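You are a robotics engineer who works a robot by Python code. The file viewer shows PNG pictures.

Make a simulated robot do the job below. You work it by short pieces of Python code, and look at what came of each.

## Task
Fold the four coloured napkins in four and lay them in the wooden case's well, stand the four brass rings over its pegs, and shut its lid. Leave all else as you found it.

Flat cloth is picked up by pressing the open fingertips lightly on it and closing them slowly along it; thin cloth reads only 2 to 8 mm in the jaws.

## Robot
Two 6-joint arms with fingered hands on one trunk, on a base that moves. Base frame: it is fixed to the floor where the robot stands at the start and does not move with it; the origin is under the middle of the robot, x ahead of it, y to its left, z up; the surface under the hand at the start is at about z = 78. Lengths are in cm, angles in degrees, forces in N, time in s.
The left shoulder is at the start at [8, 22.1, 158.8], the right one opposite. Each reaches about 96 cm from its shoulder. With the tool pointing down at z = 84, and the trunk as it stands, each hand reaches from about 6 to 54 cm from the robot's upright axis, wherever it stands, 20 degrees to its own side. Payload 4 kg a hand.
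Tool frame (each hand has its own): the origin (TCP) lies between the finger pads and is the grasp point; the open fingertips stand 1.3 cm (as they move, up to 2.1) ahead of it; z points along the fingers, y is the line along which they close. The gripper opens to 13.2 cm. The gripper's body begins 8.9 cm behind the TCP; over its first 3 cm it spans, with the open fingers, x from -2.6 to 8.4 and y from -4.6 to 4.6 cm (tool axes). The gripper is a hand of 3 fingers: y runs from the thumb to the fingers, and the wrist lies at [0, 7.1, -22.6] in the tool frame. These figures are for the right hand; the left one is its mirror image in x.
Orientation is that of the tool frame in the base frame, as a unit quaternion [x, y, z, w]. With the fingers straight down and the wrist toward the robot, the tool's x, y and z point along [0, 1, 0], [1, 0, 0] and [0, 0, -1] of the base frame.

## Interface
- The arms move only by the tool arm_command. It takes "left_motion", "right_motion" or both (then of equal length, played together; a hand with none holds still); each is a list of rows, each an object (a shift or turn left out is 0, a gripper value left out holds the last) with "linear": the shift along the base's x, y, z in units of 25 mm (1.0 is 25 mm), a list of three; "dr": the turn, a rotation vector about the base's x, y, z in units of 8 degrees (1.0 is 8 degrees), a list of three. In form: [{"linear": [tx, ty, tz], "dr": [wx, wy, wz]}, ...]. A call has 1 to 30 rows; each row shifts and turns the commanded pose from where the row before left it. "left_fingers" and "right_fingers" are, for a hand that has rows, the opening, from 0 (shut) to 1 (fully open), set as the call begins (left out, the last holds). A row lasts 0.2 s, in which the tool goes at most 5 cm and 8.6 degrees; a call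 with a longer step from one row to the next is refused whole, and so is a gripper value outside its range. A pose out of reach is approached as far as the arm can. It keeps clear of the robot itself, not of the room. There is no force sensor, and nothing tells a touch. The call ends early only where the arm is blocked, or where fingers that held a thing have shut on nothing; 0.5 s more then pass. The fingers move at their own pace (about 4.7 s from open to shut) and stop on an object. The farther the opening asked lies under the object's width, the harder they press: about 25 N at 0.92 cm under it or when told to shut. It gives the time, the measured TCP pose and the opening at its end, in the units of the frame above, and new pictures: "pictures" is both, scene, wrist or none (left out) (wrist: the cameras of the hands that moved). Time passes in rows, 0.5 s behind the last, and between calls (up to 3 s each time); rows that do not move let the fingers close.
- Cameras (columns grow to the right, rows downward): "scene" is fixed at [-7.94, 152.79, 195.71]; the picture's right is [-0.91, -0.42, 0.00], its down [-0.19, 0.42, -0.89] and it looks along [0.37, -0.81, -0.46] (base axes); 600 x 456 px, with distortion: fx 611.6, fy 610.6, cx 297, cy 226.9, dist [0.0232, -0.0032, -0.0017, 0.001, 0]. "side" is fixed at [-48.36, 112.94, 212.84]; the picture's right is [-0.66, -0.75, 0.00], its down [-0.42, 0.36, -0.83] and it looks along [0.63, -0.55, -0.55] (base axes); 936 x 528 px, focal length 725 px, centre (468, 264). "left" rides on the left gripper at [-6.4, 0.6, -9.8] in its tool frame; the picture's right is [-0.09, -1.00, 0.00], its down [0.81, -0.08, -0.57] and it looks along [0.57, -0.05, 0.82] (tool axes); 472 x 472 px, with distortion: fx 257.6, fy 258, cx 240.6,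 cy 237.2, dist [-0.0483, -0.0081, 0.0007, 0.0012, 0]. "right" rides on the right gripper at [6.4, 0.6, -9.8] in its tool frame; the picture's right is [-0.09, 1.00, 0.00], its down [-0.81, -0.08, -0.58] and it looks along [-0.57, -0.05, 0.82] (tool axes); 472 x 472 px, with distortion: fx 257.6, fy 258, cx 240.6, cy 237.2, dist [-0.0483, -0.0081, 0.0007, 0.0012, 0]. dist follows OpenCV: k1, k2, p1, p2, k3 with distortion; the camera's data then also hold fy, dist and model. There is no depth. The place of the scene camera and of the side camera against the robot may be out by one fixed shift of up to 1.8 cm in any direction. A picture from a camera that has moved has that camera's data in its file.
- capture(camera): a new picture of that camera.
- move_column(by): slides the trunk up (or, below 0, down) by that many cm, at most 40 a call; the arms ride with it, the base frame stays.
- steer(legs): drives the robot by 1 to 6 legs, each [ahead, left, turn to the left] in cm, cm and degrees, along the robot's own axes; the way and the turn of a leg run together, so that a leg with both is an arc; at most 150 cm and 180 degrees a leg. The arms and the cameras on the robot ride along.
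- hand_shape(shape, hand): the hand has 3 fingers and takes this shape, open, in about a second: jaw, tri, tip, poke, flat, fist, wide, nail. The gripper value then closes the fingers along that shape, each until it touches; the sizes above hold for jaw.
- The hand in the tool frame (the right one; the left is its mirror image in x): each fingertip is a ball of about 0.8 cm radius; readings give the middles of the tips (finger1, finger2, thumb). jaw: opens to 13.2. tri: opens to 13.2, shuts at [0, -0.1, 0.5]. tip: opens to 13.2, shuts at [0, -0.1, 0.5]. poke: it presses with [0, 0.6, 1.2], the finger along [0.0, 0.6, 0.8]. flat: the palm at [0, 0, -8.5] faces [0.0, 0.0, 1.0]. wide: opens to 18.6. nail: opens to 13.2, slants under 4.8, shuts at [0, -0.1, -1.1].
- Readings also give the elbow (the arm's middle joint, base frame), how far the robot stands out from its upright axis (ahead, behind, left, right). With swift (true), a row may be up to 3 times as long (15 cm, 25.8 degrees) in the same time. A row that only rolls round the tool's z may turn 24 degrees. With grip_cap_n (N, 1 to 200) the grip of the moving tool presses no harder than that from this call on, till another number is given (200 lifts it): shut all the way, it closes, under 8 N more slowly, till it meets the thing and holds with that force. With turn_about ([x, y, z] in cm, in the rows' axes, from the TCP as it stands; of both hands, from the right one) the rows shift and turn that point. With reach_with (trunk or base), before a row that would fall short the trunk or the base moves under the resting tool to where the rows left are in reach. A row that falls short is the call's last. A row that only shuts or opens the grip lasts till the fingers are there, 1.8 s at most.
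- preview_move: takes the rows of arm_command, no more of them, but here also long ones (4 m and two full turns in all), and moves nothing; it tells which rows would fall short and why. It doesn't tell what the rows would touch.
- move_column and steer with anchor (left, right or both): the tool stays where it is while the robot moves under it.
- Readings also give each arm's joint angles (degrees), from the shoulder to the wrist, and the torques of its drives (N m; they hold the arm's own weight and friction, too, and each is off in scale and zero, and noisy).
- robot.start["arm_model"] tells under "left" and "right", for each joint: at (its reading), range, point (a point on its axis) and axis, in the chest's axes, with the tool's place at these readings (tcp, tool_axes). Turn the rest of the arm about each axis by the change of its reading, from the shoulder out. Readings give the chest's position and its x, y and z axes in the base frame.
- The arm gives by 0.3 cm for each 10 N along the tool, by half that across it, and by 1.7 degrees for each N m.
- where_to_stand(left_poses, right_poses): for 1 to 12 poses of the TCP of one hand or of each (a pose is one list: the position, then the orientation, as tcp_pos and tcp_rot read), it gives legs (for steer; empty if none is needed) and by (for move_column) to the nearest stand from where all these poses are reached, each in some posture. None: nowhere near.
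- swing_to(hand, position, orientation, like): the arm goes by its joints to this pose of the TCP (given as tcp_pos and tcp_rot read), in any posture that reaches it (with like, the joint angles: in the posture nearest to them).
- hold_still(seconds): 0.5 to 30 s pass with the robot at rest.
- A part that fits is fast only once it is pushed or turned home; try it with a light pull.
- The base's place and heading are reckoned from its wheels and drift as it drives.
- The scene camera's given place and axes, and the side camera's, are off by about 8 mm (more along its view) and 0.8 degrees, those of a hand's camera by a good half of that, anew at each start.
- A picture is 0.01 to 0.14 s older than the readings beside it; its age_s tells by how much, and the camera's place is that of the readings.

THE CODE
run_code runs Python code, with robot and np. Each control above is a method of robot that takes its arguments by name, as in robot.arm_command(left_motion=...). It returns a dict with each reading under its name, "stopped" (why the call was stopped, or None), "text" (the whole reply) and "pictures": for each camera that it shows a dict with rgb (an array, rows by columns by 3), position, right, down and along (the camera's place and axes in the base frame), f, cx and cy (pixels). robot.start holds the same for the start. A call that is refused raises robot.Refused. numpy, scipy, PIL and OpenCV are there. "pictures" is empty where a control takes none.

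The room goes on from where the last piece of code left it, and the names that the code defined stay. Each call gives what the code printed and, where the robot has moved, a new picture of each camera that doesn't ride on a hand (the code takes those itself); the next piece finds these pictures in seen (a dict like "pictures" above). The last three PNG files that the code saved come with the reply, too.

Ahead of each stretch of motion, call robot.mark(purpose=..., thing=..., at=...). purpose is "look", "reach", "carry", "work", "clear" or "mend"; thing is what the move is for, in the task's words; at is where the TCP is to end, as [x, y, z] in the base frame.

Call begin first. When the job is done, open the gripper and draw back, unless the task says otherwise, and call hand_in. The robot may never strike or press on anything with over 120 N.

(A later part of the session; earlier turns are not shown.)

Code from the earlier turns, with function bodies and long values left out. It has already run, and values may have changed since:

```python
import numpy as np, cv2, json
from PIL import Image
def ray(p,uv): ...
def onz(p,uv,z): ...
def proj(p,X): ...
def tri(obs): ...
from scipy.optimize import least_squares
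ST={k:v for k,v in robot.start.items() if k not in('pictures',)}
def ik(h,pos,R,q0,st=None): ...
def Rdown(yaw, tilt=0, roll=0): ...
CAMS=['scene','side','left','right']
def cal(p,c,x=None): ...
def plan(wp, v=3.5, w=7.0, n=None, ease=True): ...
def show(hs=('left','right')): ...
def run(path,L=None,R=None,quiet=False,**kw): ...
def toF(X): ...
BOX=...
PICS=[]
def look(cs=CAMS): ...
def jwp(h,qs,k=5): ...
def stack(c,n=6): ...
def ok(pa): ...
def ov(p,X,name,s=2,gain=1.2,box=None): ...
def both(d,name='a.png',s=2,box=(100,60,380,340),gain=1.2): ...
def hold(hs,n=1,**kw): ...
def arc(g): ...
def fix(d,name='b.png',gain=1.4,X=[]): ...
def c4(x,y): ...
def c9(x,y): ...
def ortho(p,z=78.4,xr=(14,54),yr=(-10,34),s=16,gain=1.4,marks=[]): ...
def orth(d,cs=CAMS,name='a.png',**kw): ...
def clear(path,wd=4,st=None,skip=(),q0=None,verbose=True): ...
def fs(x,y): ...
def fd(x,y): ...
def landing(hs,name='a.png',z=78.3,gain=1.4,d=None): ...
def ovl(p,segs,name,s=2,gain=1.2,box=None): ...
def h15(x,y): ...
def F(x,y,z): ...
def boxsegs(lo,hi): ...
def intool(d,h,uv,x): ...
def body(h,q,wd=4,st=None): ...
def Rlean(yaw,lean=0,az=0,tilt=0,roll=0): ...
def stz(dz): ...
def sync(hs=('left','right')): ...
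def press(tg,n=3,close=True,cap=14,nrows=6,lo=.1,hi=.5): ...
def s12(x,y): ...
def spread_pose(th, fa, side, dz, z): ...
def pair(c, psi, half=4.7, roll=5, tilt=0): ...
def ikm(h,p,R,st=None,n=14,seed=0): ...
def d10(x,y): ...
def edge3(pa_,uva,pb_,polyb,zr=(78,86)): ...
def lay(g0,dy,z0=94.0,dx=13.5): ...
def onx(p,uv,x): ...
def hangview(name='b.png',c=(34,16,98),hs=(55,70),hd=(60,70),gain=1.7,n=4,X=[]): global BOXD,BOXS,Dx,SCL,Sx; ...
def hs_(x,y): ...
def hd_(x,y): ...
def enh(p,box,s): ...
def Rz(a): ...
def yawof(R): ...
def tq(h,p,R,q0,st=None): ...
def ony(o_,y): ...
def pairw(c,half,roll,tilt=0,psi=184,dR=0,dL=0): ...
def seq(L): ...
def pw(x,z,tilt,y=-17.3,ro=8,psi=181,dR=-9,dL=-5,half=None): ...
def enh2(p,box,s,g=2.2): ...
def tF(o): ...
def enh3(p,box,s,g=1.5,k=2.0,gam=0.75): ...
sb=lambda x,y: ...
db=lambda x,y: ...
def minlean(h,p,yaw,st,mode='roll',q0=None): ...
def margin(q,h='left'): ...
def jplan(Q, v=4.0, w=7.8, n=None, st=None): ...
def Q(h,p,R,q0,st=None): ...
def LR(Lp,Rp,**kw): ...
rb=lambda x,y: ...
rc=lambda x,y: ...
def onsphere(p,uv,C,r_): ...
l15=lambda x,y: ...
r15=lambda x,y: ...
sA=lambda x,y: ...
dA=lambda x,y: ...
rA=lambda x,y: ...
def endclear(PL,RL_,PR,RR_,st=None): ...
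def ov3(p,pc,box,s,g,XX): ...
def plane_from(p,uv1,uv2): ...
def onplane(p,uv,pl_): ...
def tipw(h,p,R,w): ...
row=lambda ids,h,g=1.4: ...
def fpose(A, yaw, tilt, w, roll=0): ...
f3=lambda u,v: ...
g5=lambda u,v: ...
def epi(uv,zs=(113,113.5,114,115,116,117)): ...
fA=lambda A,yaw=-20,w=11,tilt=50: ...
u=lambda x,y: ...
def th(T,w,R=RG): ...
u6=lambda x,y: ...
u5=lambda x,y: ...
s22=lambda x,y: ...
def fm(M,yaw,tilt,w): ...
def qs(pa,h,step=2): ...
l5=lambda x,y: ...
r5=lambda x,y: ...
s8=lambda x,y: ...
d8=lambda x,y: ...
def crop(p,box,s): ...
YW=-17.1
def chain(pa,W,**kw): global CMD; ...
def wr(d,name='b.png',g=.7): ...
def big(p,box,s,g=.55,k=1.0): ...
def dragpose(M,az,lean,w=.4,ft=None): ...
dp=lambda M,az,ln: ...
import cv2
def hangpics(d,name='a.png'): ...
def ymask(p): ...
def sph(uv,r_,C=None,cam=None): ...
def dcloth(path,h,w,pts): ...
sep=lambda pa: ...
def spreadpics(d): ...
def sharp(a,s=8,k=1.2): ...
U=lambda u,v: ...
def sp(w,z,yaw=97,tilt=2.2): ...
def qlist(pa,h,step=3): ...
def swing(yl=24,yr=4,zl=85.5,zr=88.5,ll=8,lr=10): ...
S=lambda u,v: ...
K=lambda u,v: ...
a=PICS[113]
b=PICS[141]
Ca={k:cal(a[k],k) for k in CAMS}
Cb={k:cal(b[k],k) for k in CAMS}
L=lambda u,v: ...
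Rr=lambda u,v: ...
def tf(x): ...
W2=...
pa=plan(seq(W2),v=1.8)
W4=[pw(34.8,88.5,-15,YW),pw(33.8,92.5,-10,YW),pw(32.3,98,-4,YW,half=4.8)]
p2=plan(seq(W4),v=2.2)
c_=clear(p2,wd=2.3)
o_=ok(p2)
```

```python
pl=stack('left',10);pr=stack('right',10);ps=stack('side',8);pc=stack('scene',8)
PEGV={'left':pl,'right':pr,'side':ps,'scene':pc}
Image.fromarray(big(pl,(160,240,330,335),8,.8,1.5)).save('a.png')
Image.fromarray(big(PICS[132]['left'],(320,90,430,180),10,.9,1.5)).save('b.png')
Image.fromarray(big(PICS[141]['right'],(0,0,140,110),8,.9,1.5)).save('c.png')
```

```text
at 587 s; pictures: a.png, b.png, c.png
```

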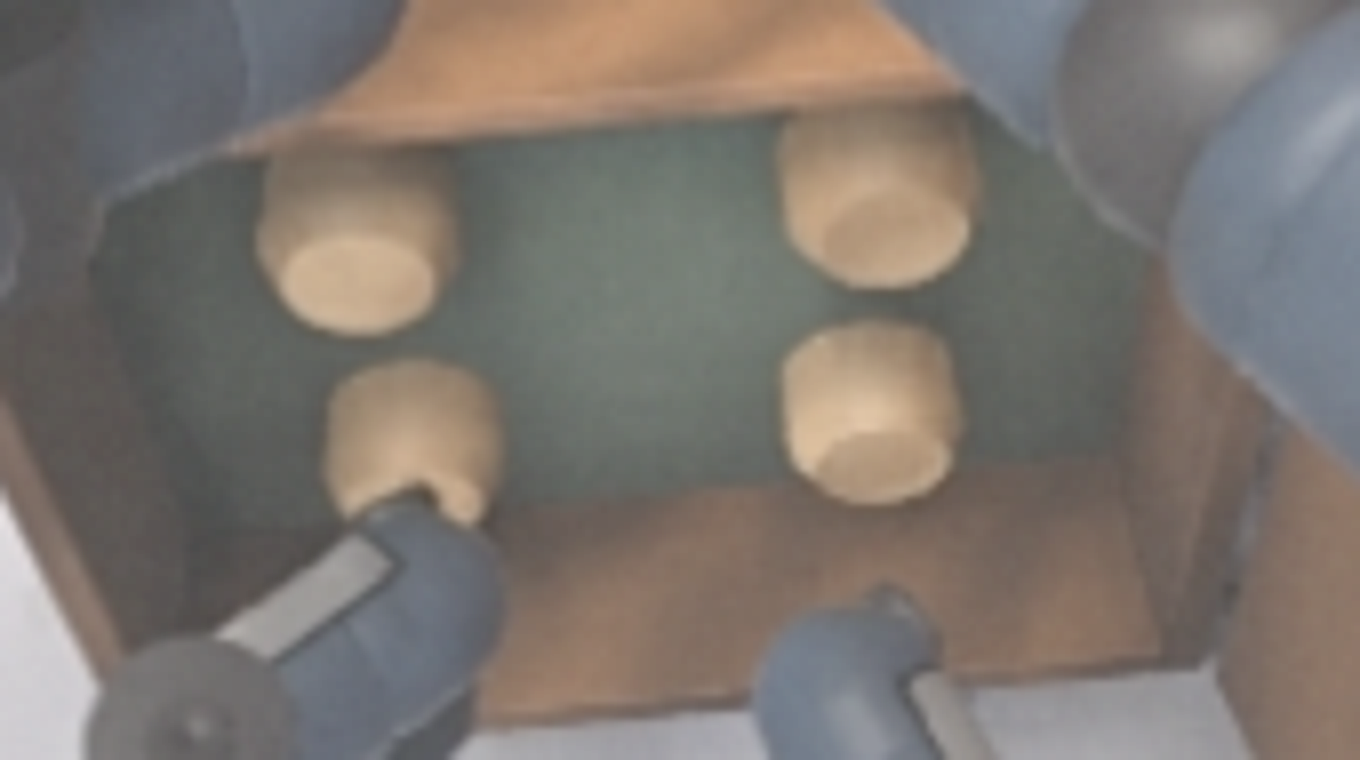

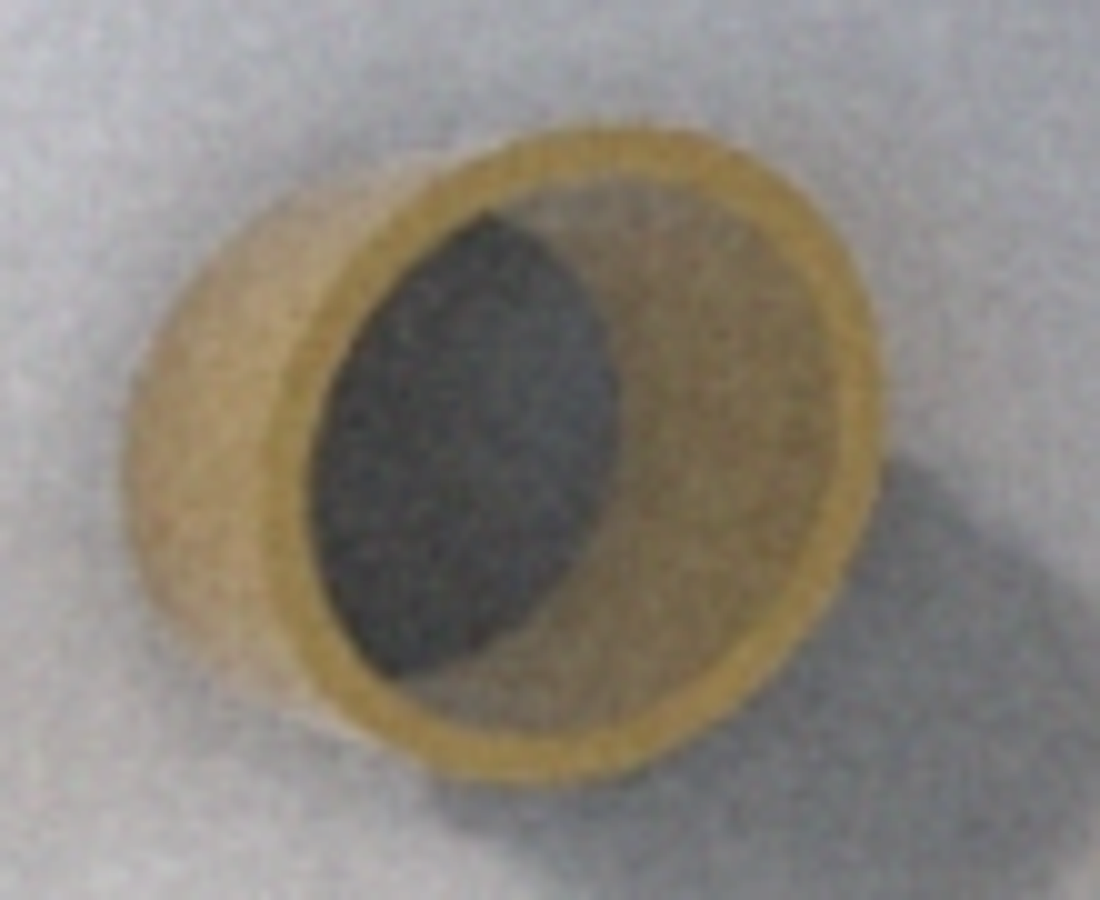

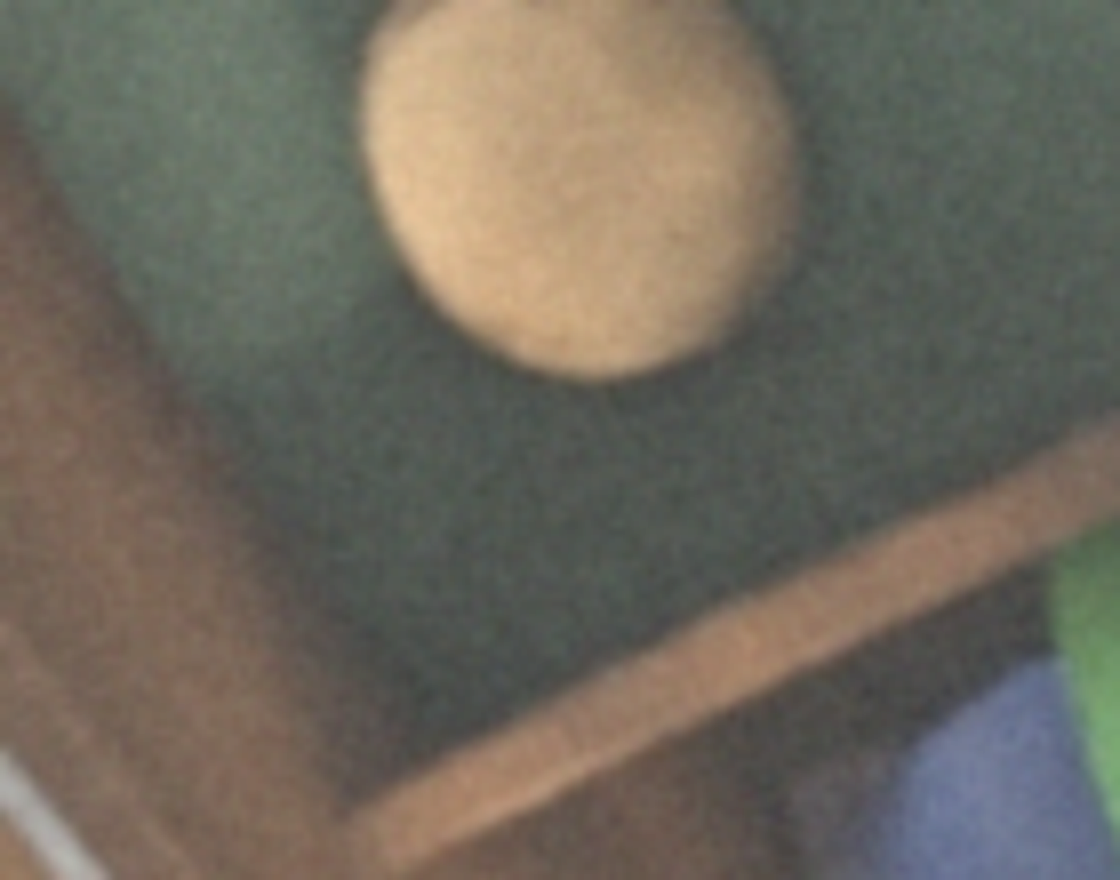

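```python
Cq=cal(PICS[132]['left'],'left');U=lambda u,v:(320+u/10-.5,90+v/10-.5)
ot=[(610,122),(800,195),(885,390),(820,600),(650,765),(520,788),(330,690),(262,480),(330,280),(450,170)]
it=[(600,178),(760,225),(838,400),(780,600),(640,715),(530,738),(400,680),(310,490),(380,290),(490,210)]
ob=[(122,460),(170,300),(280,190),(160,610),(250,700)];ib=[(540,240),(620,390),(590,545),(500,640)]
def f(x):
    c=x[:2];r=[]
    for P_,rad,z in ((ot,x[2],x[4]),(it,x[3],x[4]),(ob,x[2],78.1),(ib,x[3],78.1)):
        r+=[np.linalg.norm(onz(Cq,U(*uv),z)[:2]-c)-rad for uv in P_]
    return r
s=least_squares(f,[51,17.4,2.1,1.8,81.6]);print('ring1 x,y,R,r,top',s.x,np.abs(s.fun).max())
def cylpx(cam,c,R_,z0,z1):
    a=np.linspace(0,2*np.pi,48,endpoint=False)
    X=np.vstack([np.c_[c[0]+R_*np.cos(a),c[1]+R_*np.sin(a),np.full(48,z)] for z in (z0,z1)])
    return np.array(proj(cam,X)).reshape(-1,2)
def ovl(p,cam,box,s,items,g=.9,k=1.3):
    im=big(p,box,s,g,k).copy()
    for uv,col in items:
        for u,v in uv: cv2.circle(im,(int(round((u+.5-box[0])*s)),int(round((v+.5-box[1])*s))),1,col,-1)
    return im
RINGS=[s.x[:2],np.array([65,27.]),np.array([65,2.]),np.array([65,-11.2])];RO,RI,ZT=s.x[2:]
rowsI=[]
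for nm,p,c in [('l129',PICS[129]['left'],'left'),('side',ps,'side'),('scene',pc,'scene')]:
    cam=cal(p,c);r=[]
    for X in RINGS:
        uv=cylpx(cam,X,RO,78.1,ZT);m=uv.mean(0);h=28 if c=='left' else 17
        box=(int(m[0]-h),int(m[1]-h),int(m[0]-h)+2*h,int(m[1]-h)+2*h);sc=340//(2*h)
        im=ovl(p,cam,box,sc,[(uv,(255,0,0))]);o=np.zeros((340,340,3),np.uint8);o[:im.shape[0],:im.shape[1]]=im;r.append(o)
    rowsI.append(np.hstack(r))
Image.fromarray(np.vstack(rowsI)).save('d.png')
```

```text
ring1 x,y,R,r,top [51.29 17.36  2.04  1.72 81.11] 0.06557493385345192
at 587 s; pictures: d.png
```

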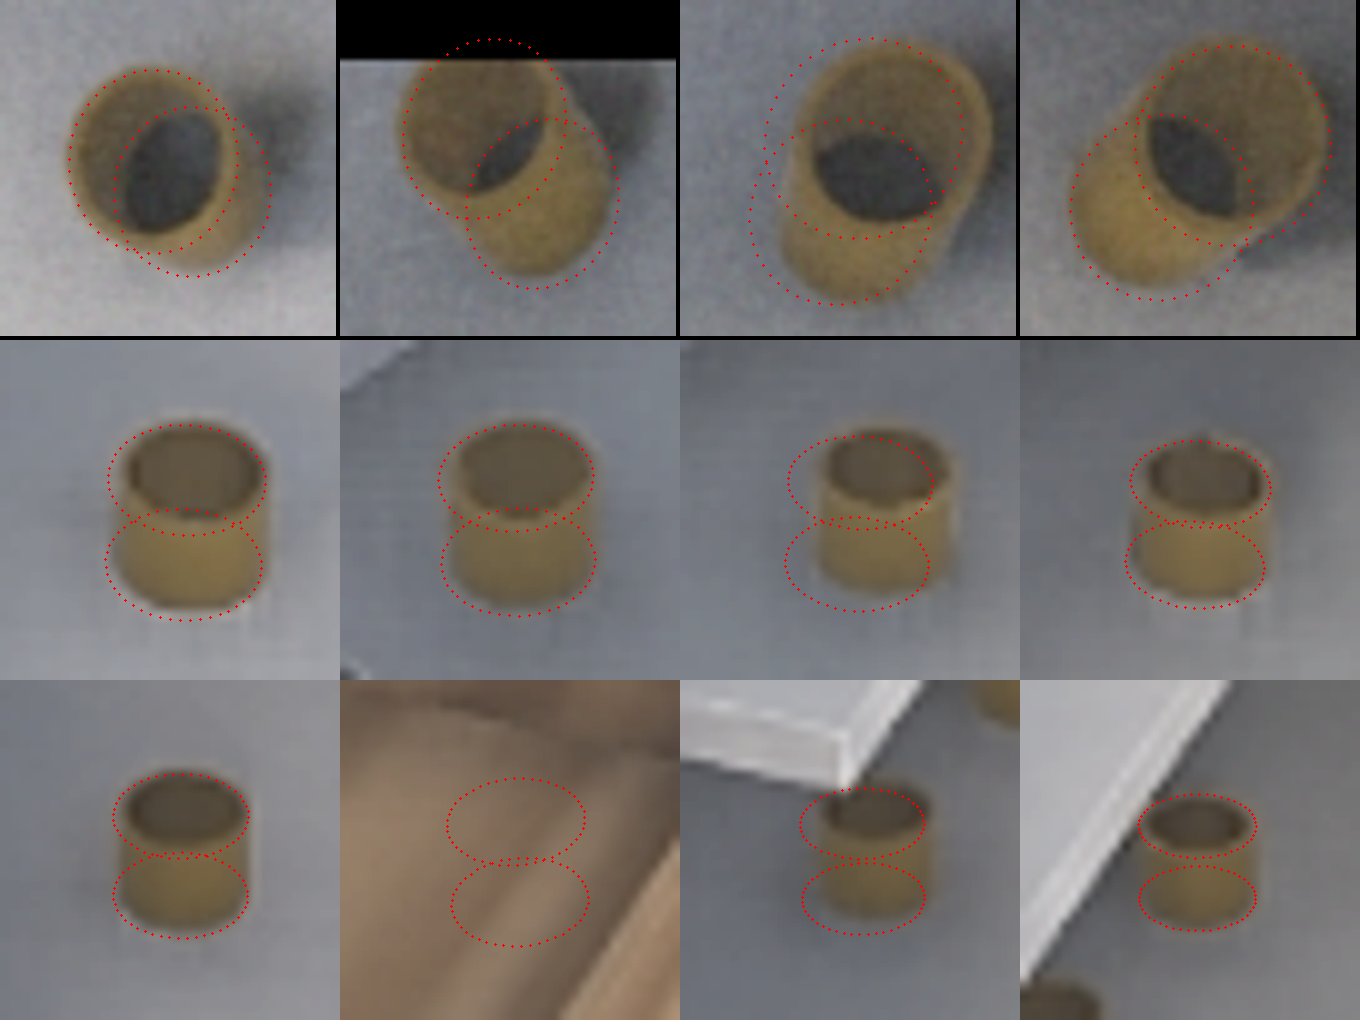

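```python
RINGS=[np.array([51.3,17.3]),np.array([65.2,27.0]),np.array([65.1,1.2]),np.array([65.1,-11.2])];RO,RI,ZT=2.02,1.71,81.1
PG={'NL':np.array([30.1,-28.4]),'NR':np.array([30.6,-34.8]),'FL':np.array([38.4,-27.6]),'FR':np.array([39.0,-33.9])}
def circ(cam,c,R_,z,n=40):
    a=np.linspace(0,2*np.pi,n,endpoint=False);return np.array(proj(cam,np.c_[c[0]+R_*np.cos(a),c[1]+R_*np.sin(a),np.full(n,z)])).reshape(-1,2)
def pegitems(cam,zt=86.0,zf=83.4,rt=1.12,rb=1.5,ch=.8):
    it=[]
    for k,c in PG.items(): it+=[(circ(cam,c,rt,zt),(255,0,0)),(circ(cam,c,rb,zt-ch),(0,0,255)),(circ(cam,c,rb,zf),(255,255,0))]
    return it
def pegshow(name='d.png',**kw):
    ims=[]
    for p,c,box,sc in [(PEGV['left'],'left',(180,245,300,315),6),(PICS[113]['left'],'left',(200,255,320,325),6),(PEGV['side'],'side',(650,325,698,353),15),(PICS[128]['scene'],'scene',(378,249,426,277),15),(PICS[141]['right'],'right',(0,0,120,70),6),(PICS[113]['right'],'right',(20,0,140,70),6)]:
        cam=cal(p,c);ims.append(ovl(p,cam,box,sc,pegitems(cam,**kw),.8,1.5))
    Image.fromarray(np.vstack([np.hstack(ims[i:i+2]) for i in (0,2,4)])).save(name)
pegshow()
```

```text
at 587 s; pictures: d.png
```

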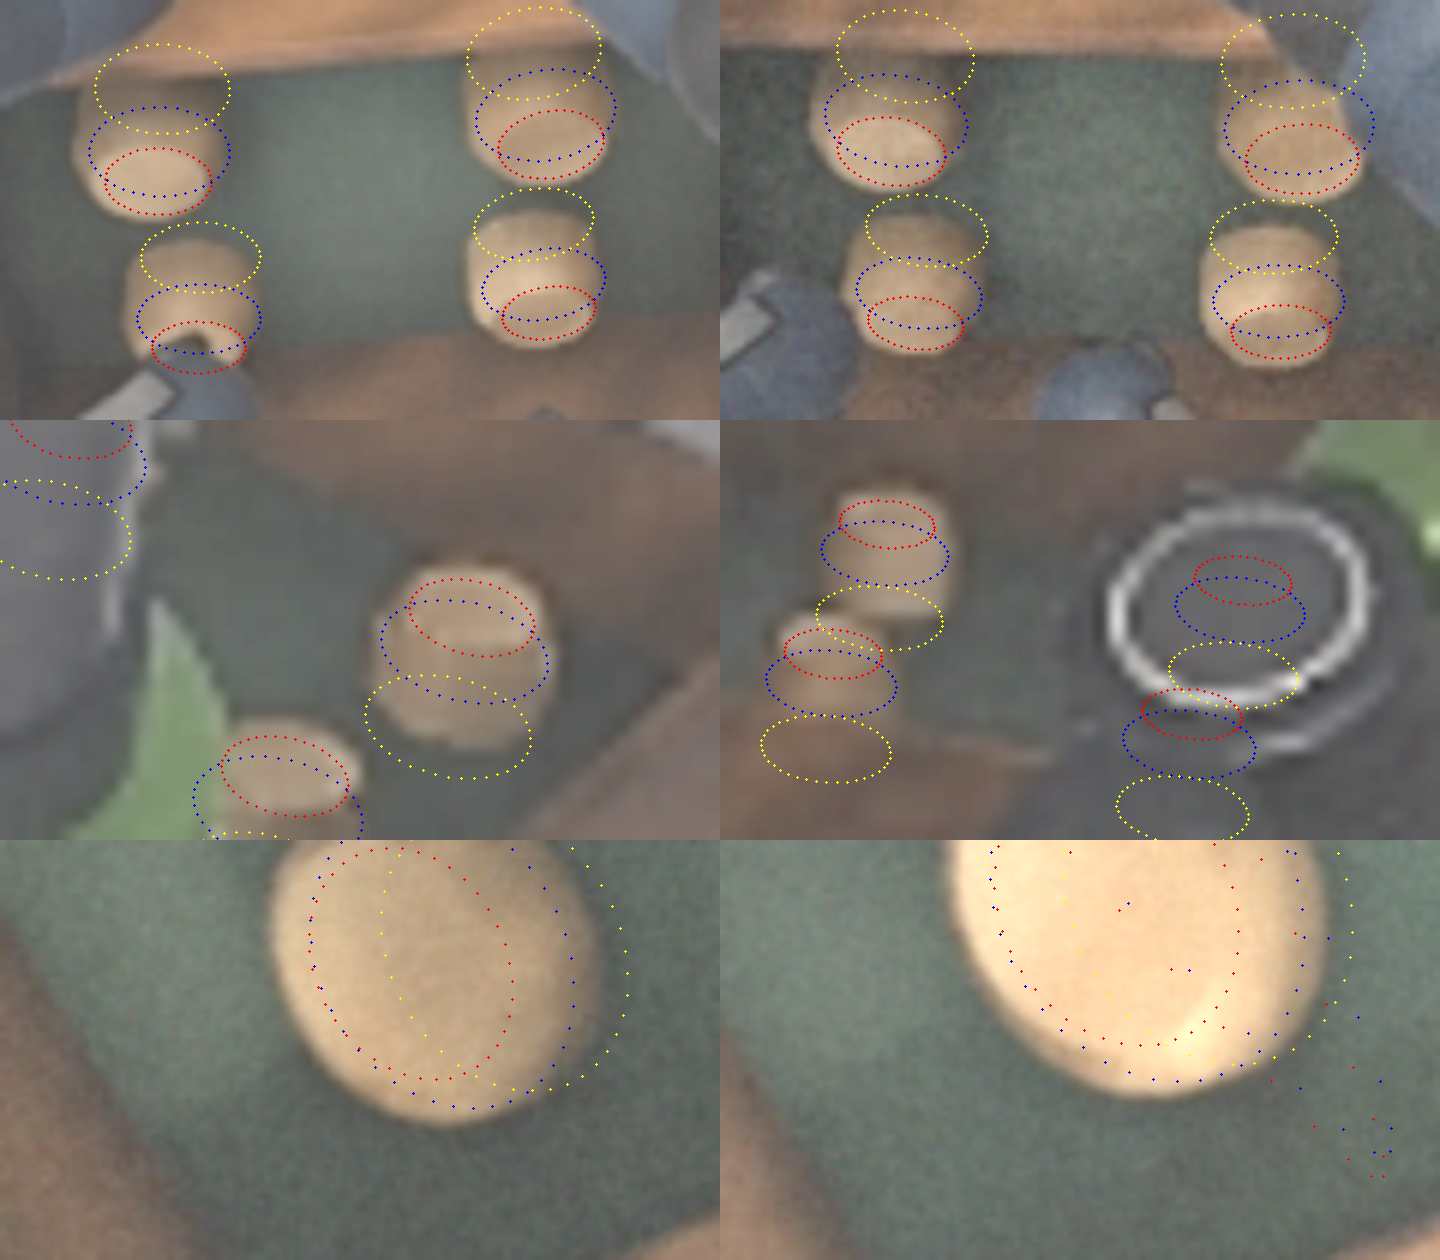

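```python
c1=cal(PEGV['left'],'left');c2=cal(PICS[113]['left'],'left');c3=cal(PEGV['side'],'side');c4=cal(PICS[128]['scene'],'scene')
u1=lambda u,v:(160+u/8-.5,240+v/8-.5);u2=lambda u,v:(200+(u-720)/6-.5,255+v/6-.5);u3=lambda u,v:(650+u/15-.5,325+(v-420)/15-.5);u4=lambda u,v:(378+(u-720)/15-.5,249+(v-420)/15-.5)
obs={'NL':[(c1,u1(359,286)),(c2,u2(886,156)),(c3,u3(294,762))],'NR':[(c2,u2(912,328)),(c3,u3(480,606))],'FL':[(c1,u1(895,240)),(c2,u2(1302,168)),(c4,u4(830,637))],'FR':[(c1,u1(884,467)),(c2,u2(1278,340)),(c4,u4(893,508))]}
for k,o in obs.items(): print(k,tri(o),[onz(c,uv,86.3)[:2] for c,uv in o])
for k,o in obs.items(): PG[k]=np.mean([onz(c,uv,86.3)[:2] for c,uv in o if c in (c1,c2) or False],axis=0) if False else np.mean([onz(c,uv,86.3)[:2] for c,uv in o[:-1]],axis=0)
print(PG,{k:toF(np.r_[v,0]).round(2) for k,v in PG.items()})
pegshow('c.png',zt=86.3,zf=84.25,rt=1.18,rb=1.6,ch=.75)
```

```text
NL (array([ 29.98, -28.36,  86.22]), [0.12, 0.07, 0.16]) [array([ 29.95, -28.09]), array([ 30.03, -28.16]), array([ 30.04, -28.51])]
NR (array([ 30.56, -34.96,  86.12]), [0.07, 0.07]) [array([ 30.56, -34.53]), array([ 30.5 , -34.85])]
FL (array([ 38.08, -26.16,  87.32]), [0.02, 0.03, 0.03]) [array([ 38.35, -27.39]), array([ 38.37, -27.49]), array([ 38.55, -27.8 ])]
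FR (array([ 38.49, -32.07,  87.43]), [0.04, 0.09, 0.12]) [array([ 38.82, -33.74]), array([ 38.91, -33.77]), array([ 38.95, -34.18])]
{'NL': array([ 29.99, -28.13]), 'NR': array([ 30.56, -34.53]), 'FL': array([ 38.36, -27.44]), 'FR': array([ 38.86, -33.75])} {'NL': array([ 27.96, -30.15,   0.  ]), 'NR': array([ 28.08, -36.58,   0.  ]), 'FL': array([ 36.35, -30.05,   0.  ]), 'FR': array([ 36.41, -36.38,   0.  ])}
at 587 s; pictures: c.png
```

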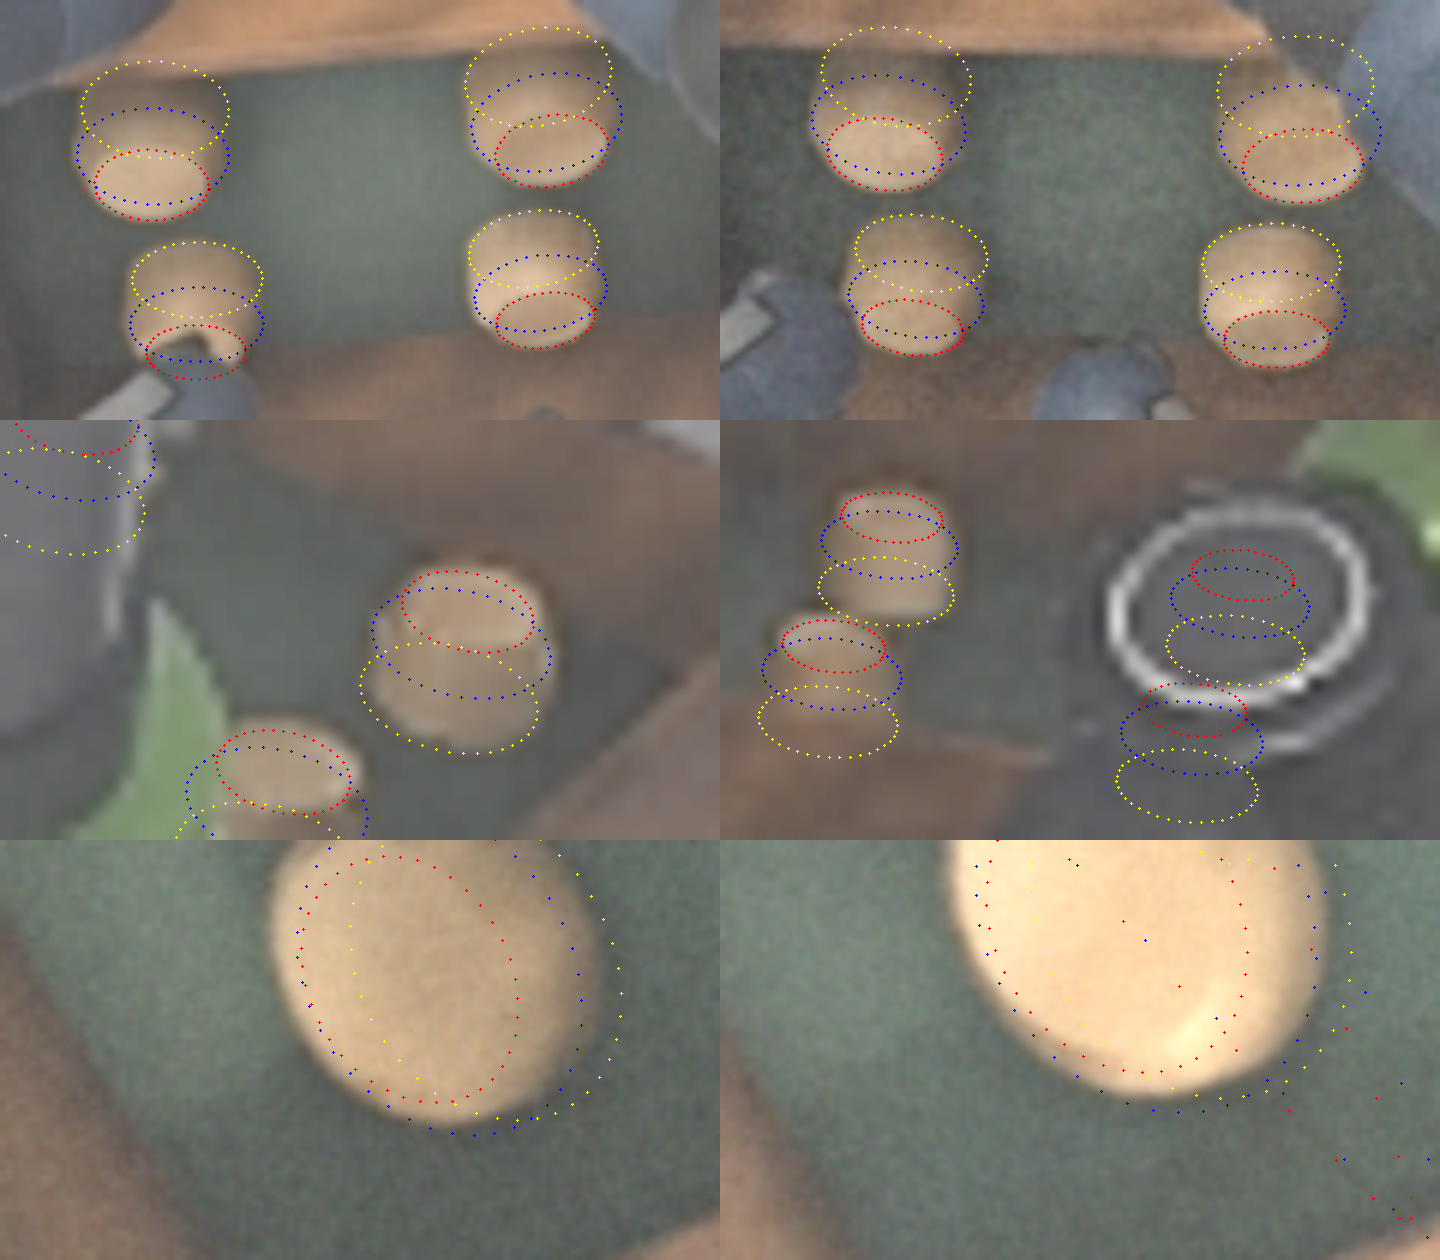

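```python
print('far-right top inner',toF(onz(c1,u1(1160,655),88.5)),'floor corner',toF(onz(c1,u1(1112,458),84.2)),'near-right floor',toF(onz(c1,u1(187,530),84.2)))
print('right wall top',toF(onz(c1,u1(600,712),88.5)),toF(onz(c1,u1(600,727),88.5)))
cl=cal(PICS[143]['left'],'left');L=lambda u,v:(u/1.5-.17,v/1.5-.17)
for nm,uv in [('far-left inner',(548,88)),('far-left outer',(568,68)),('near-left inner',(103,124)),('near-left outer',(80,108))]: print(nm,toF(onz(cl,L(*uv),88.5)))
cr=cal(PICS[143]['right'],'right')
for nm,uv in [('far inner',(733,3)),('far-left inner',(1013,413)),('near inner',(1318,100))]: print(nm,toF(onz(cr,Rr(*uv),88.5)))
for nm,uv in [('div',(868,133)),('div2',(878,141)),('div',(1200,4))]: print(nm,toF(onz(cr,Rr(*uv),86.3)))
Cs=cal(ps,'side');Cc=cal(pc,'scene')
pls=plane_from(Cs,(580,40),(570,160))
print('room corner',onplane(Cc,(291.5,100),pls),onplane(Cc,(293,160),pls))
Image.fromarray(np.hstack([big(ps,(520,120,760,420),3,.8,1.2),big(pc,(270,100,510,400),3,.8,1.3)])).save('a.png')
```

```text
far-right top inner [ 41.26 -39.9   88.5 ] floor corner [ 41.33 -39.99  84.2 ] near-right floor [ 22.96 -39.97  84.2 ]
right wall top [ 30.94 -40.32  88.5 ] [ 30.9 -40.9  88.5]
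far-left inner [41.14 -7.58 88.5 ]
far-left outer [41.81 -6.87 88.5 ]
near-left inner [22.75 -7.65 88.5 ]
near-left outer [22.07 -6.95 88.5 ]
far inner [ 42.62 -32.88  88.5 ]
far-left inner [41.53 -7.78 88.5 ]
near inner [ 22.69 -22.99  88.5 ]
div [ 41.49 -26.68  86.3 ]
div2 [ 41.23 -26.22  86.3 ]
div [ 26.28 -26.91  86.3 ]
room corner [ 78.64 -37.39 137.08] [ 77.87 -36.81 115.2 ]
at 587 s; pictures: a.png
```

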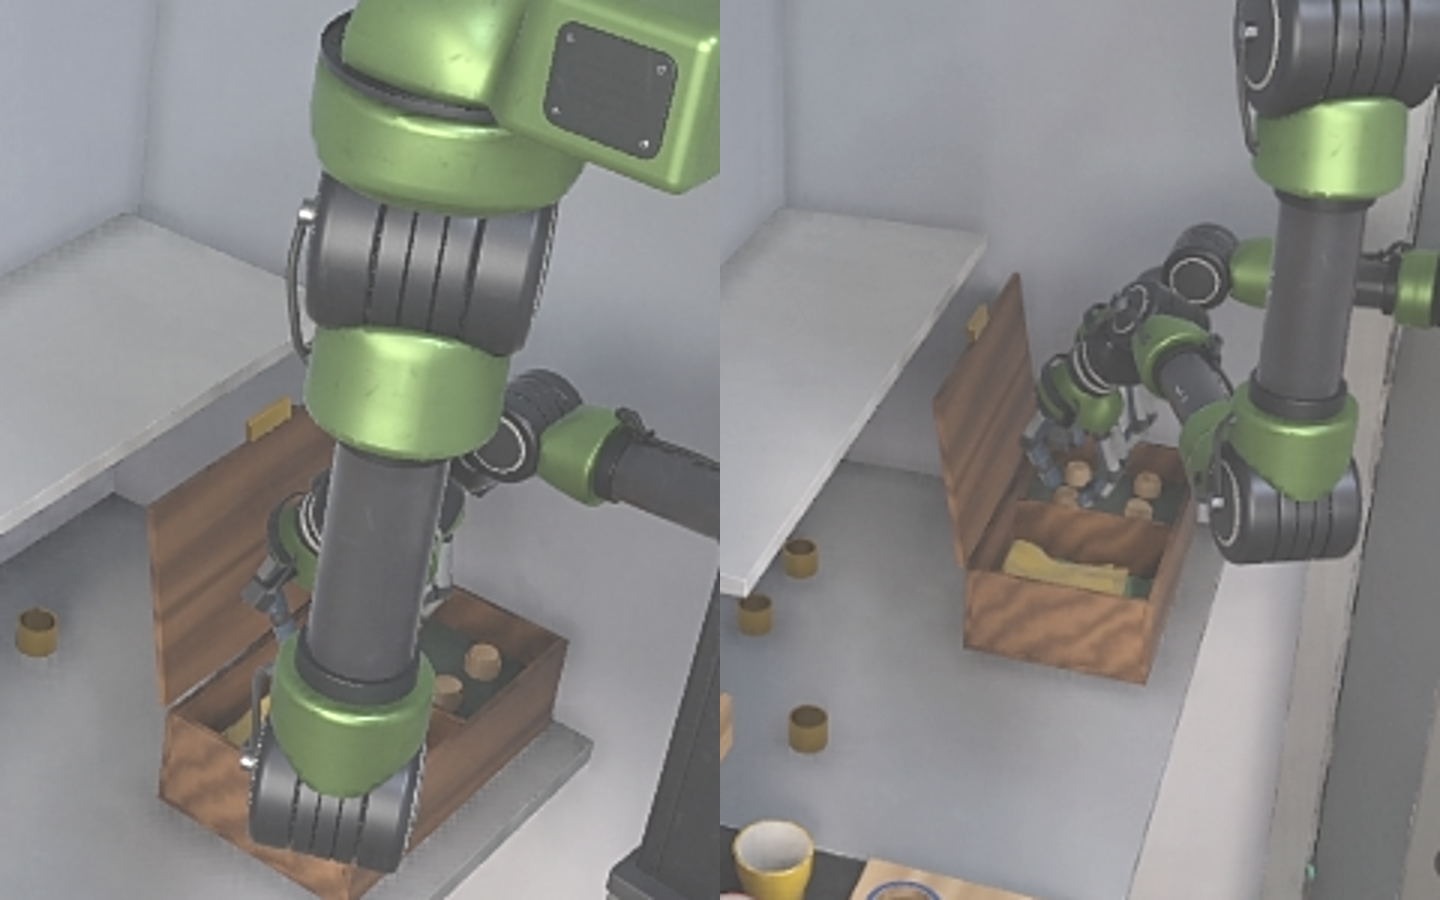

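```python
print('table corners',toF(onz(Cs,(716.7,366.5),78.1)),toF(onz(Cs,(557.7,284.3),78.1)),'shelf back corner',toF(onz(Cs,(563.3,190.3),113.05)),'shelf front right',toF(onz(Cc,(358.5,178),113.05)))
BOX['wall']=([75.2,-100,0],[90,200,300]);BOX['rwall']=([-5,-60,0],[90,-42.8,300])
BOX['wallN']=([22.0,-40.8,78],[22.9,-7,88.55]);BOX['wallF']=([41.2,-40.8,78],[42.0,-7,88.55]);BOX['wallR']=([22,-40.8,78],[42,-39.95,88.55]);BOX['div']=([22,-26.9,78],[42,-26.2,86.35]);BOX['wallL']=([22,-7.7,78],[42,-6.9,88.55])
def stz(dz):
    s=dict(ST);s['chest position']=[0.1,0,158.75+dz];return s
def Rg(yaw,tilt=0,roll=0): return Rdown(yaw,tilt,roll)
print(Rg(184,-10,20)[:,2],Rg(184,-10,-20)[:,2])
pegXYZ=lambda k,z:np.r_[PG[k],z]
tests=[('r3',np.r_[RINGS[2],80.45],Rg(185,-10,20)),('r4',np.r_[RINGS[3],80.45],Rg(185,-10,20)),('r4up',np.r_[RINGS[3],83.5],Rg(185,-10,20)),('r2',np.r_[RINGS[1],81.8],Rg(-105)),('r1',np.r_[RINGS[0],81],Rg(-130)),
 ('FR',pegXYZ('FR',86.8),Rg(184,-10,20)),('FL',pegXYZ('FL',86.8),Rg(184,-10,20)),('NR',pegXYZ('NR',87.4),Rg(184)),('NL',pegXYZ('NL',87.4),Rg(184))]
for dz in (-20,-25,-30):
    print('dz',dz);s=stz(dz)
    for nm,p,R in tests:
        q,e=ik('left',p,R,[-30,10,0,70,-10,-50,-140],s);B=body('left',q,4.6,s);best={}
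        for n_,A,Bq,rad in B:
            X=toF(np.linspace(A,Bq,12))
            for bn,(lo,hi) in BOX.items():
                dd=np.linalg.norm(np.maximum(0,np.maximum(np.array(lo)-X,X-np.array(hi))),axis=1).min()-rad
                key=bn[:3] if bn.startswith('lid') else bn
                if dd<best.get(key,(3,))[0]: best[key]=(round(float(dd),1),n_)
        print(' ',nm,q.round(0),round(e,2),'elbow',B[0][2].round(0),best)
```

```text
table corners [ 18.51 -42.34  78.1 ] [ 75.08 -41.68  78.1 ] shelf back corner [ 75.01 -39.98 113.05] shelf front right [ 49.68 -39.18 113.05]
[ 0.19 -0.33 -0.93] [ 0.14  0.35 -0.93]
dz -20
  r3 [ -17.   16.    0.   74.   -4.  -37. -150.] 0.0 elbow [ 21.  18. 104.] {}
  r4 [ -30.   25.    0.   61.  -22.  -36. -127.] 0.0 elbow [ 24.  12. 106.] {'lid': (-1.6, 'fore2')}
  r4up [ -30.   24.    0.   67.  -19.  -41. -131.] 0.0 elbow [ 24.  13. 106.] {'lid': (-1.8, 'fore2'), 'shelf': (2.7, 'wrist')}
  r2 [  -2.   29.    0.   62.  -39.  -82. -101.] 0.0 elbow [ 29.  21. 108.] {'shelf': (1.5, 'wrist'), 'cups': (2.6, 'tb')}
  r1 [ -15.    3.    0.   96.  -36.  -82. -116.] 0.0 elbow [ 13.  21. 102.] {'shelf': (2.5, 'wrist')}
  FR [-68.  23.   0.  74. -44. -66. -95.] 0.0 elbow [ 15.   5. 106.] {'wallR': (1.3, 'f1'), 'wallF': (0.2, 'th'), 'lid': (0.1, 'tb')}
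  FL [ -65.   13.    0.   88.  -42.  -68. -101.] 0.0 elbow [ 13.  11. 103.] {'div': (0.7, 'f2'), 'wallF': (0.3, 'th'), 'lid': (0.2, 'tb')}
  NR [ -75.   35.    0.   61.  -39.  -87. -102.] 0.0 elbow [ 14.  -2. 110.] {'rwall': (1.0, 'wrist'), 'wallN': (0.1, 'f1'), 'wallR': (1.2, 'f1')}
  NL [ -73.   24.    0.   79.  -39.  -92. -108.] 0.0 elbow [ 13.   4. 106.] {'wallN': (0.0, 'f1'), 'div': (1.1, 'f2')}
dz -25
  r3 [ -17.   15.    0.   83.   -3.  -45. -151.] 0.0 elbow [21. 18. 99.] {}
  r4 [ -30.   24.    0.   71.  -18.  -44. -132.] 0.0 elbow [ 24.  13. 101.] {'lid': (-1.4, 'fore2')}
  r4up [ -30.   24.    0.   76.  -17.  -49. -134.] 0.0 elbow [ 24.  13. 101.] {'lid': (-1.7, 'fore2'), 'shelf': (2.8, 'wrist')}
  r2 [  -2.   28.    0.   71.  -39.  -89. -106.] 0.0 elbow [ 29.  21. 103.] {'shelf': (1.5, 'wrist'), 'cups': (2.6, 'tb')}
  r1 [ -15.    4.    0.  104.  -35.  -88. -121.] 0.0 elbow [14. 20. 97.] {'shelf': (2.5, 'wrist')}
  FR [ -68.   24.    0.   82.  -42.  -72. -101.] 0.0 elbow [ 15.   5. 101.] {'wallR': (1.3, 'f1'), 'wallF': (0.2, 'th'), 'lid': (0.1, 'tb')}
  FL [ -65.   15.    0.   95.  -40.  -74. -106.] 0.0 elbow [13. 10. 98.] {'div': (0.7, 'f2'), 'wallF': (0.3, 'th'), 'lid': (0.2, 'tb')}
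  NR [ -75.   36.    0.   68.  -39.  -93. -107.] 0.0 elbow [ 14.  -2. 106.] {'rwall': (1.0, 'wrist'), 'wallN': (0.1, 'f1'), 'wallR': (1.2, 'f1')}
  NL [ -73.   25.    0.   85.  -39.  -98. -113.] 0.0 elbow [ 13.   3. 101.] {'wallN': (0.0, 'f1'), 'div': (1.1, 'f2')}
dz -30
  r3 [ -17.   16.    0.   90.   -3.  -53. -152.] 0.0 elbow [21. 18. 94.] {}
  r4 [ -30.   24.    0.   79.  -16.  -52. -135.] 0.0 elbow [24. 13. 96.] {'lid': (-1.3, 'fore2')}
  r4up [ -30.   25.    0.   83.  -15.  -56. -137.] 0.0 elbow [25. 12. 96.] {'lid': (-1.7, 'fore2'), 'shelf': (2.8, 'wrist')}
  r2 [  -2.   29.    0.   77.  -39.  -95. -111.] 0.0 elbow [30. 21. 98.] {'shelf': (1.5, 'wrist'), 'cups': (2.6, 'tb')}
  r1 [ -14.    6.    0.  110.  -36.  -95. -125.] 0.0 elbow [15. 20. 92.] {'shelf': (2.5, 'wrist')}
  FR [ -68.   26.    0.   87.  -41.  -78. -106.] 0.0 elbow [15.  4. 97.] {'wallL': (2.8, 'fore'), 'wallN': (2.8, 'fore'), 'wallR': (1.3, 'f1'), 'wallF': (0.2, 'th'), 'lid': (0.1, 'tb')}
  FL [ -65.   17.    0.  101.  -39.  -80. -111.] 0.0 elbow [14.  9. 94.] {'wallL': (2.4, 'fore'), 'wallN': (2.4, 'fore'), 'div': (0.7, 'f2'), 'wallF': (0.3, 'th'), 'lid': (0.2, 'tb')}
  NR [ -75.   37.    0.   74.  -40.  -99. -112.] 0.0 elbow [ 15.  -3. 101.] {'rwall': (1.0, 'wrist'), 'wallN': (0.1, 'f1'), 'wallR': (1.2, 'f1')}
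  NL [ -73.   28.    0.   90.  -40. -104. -117.] 0.0 elbow [14.  2. 97.] {'wallN': (0.0, 'f1'), 'div': (1.1, 'f2')}
at 587 s; pictures: none, as the robot has not moved
```

```python
import inspect
from PIL import Image
ps=robot.capture(camera='side')['pictures']['side']; pc=robot.capture(camera='scene')['pictures']['scene']
Image.fromarray(np.array(ps['rgb']).astype(np.uint8)).resize((1872,1056),Image.LANCZOS).save('a.png')
Image.fromarray(np.array(pc['rgb']).astype(np.uint8)).resize((1500,1140),Image.LANCZOS).save('b.png')
```

```text
at 587 s; pictures: a.png, b.png
```

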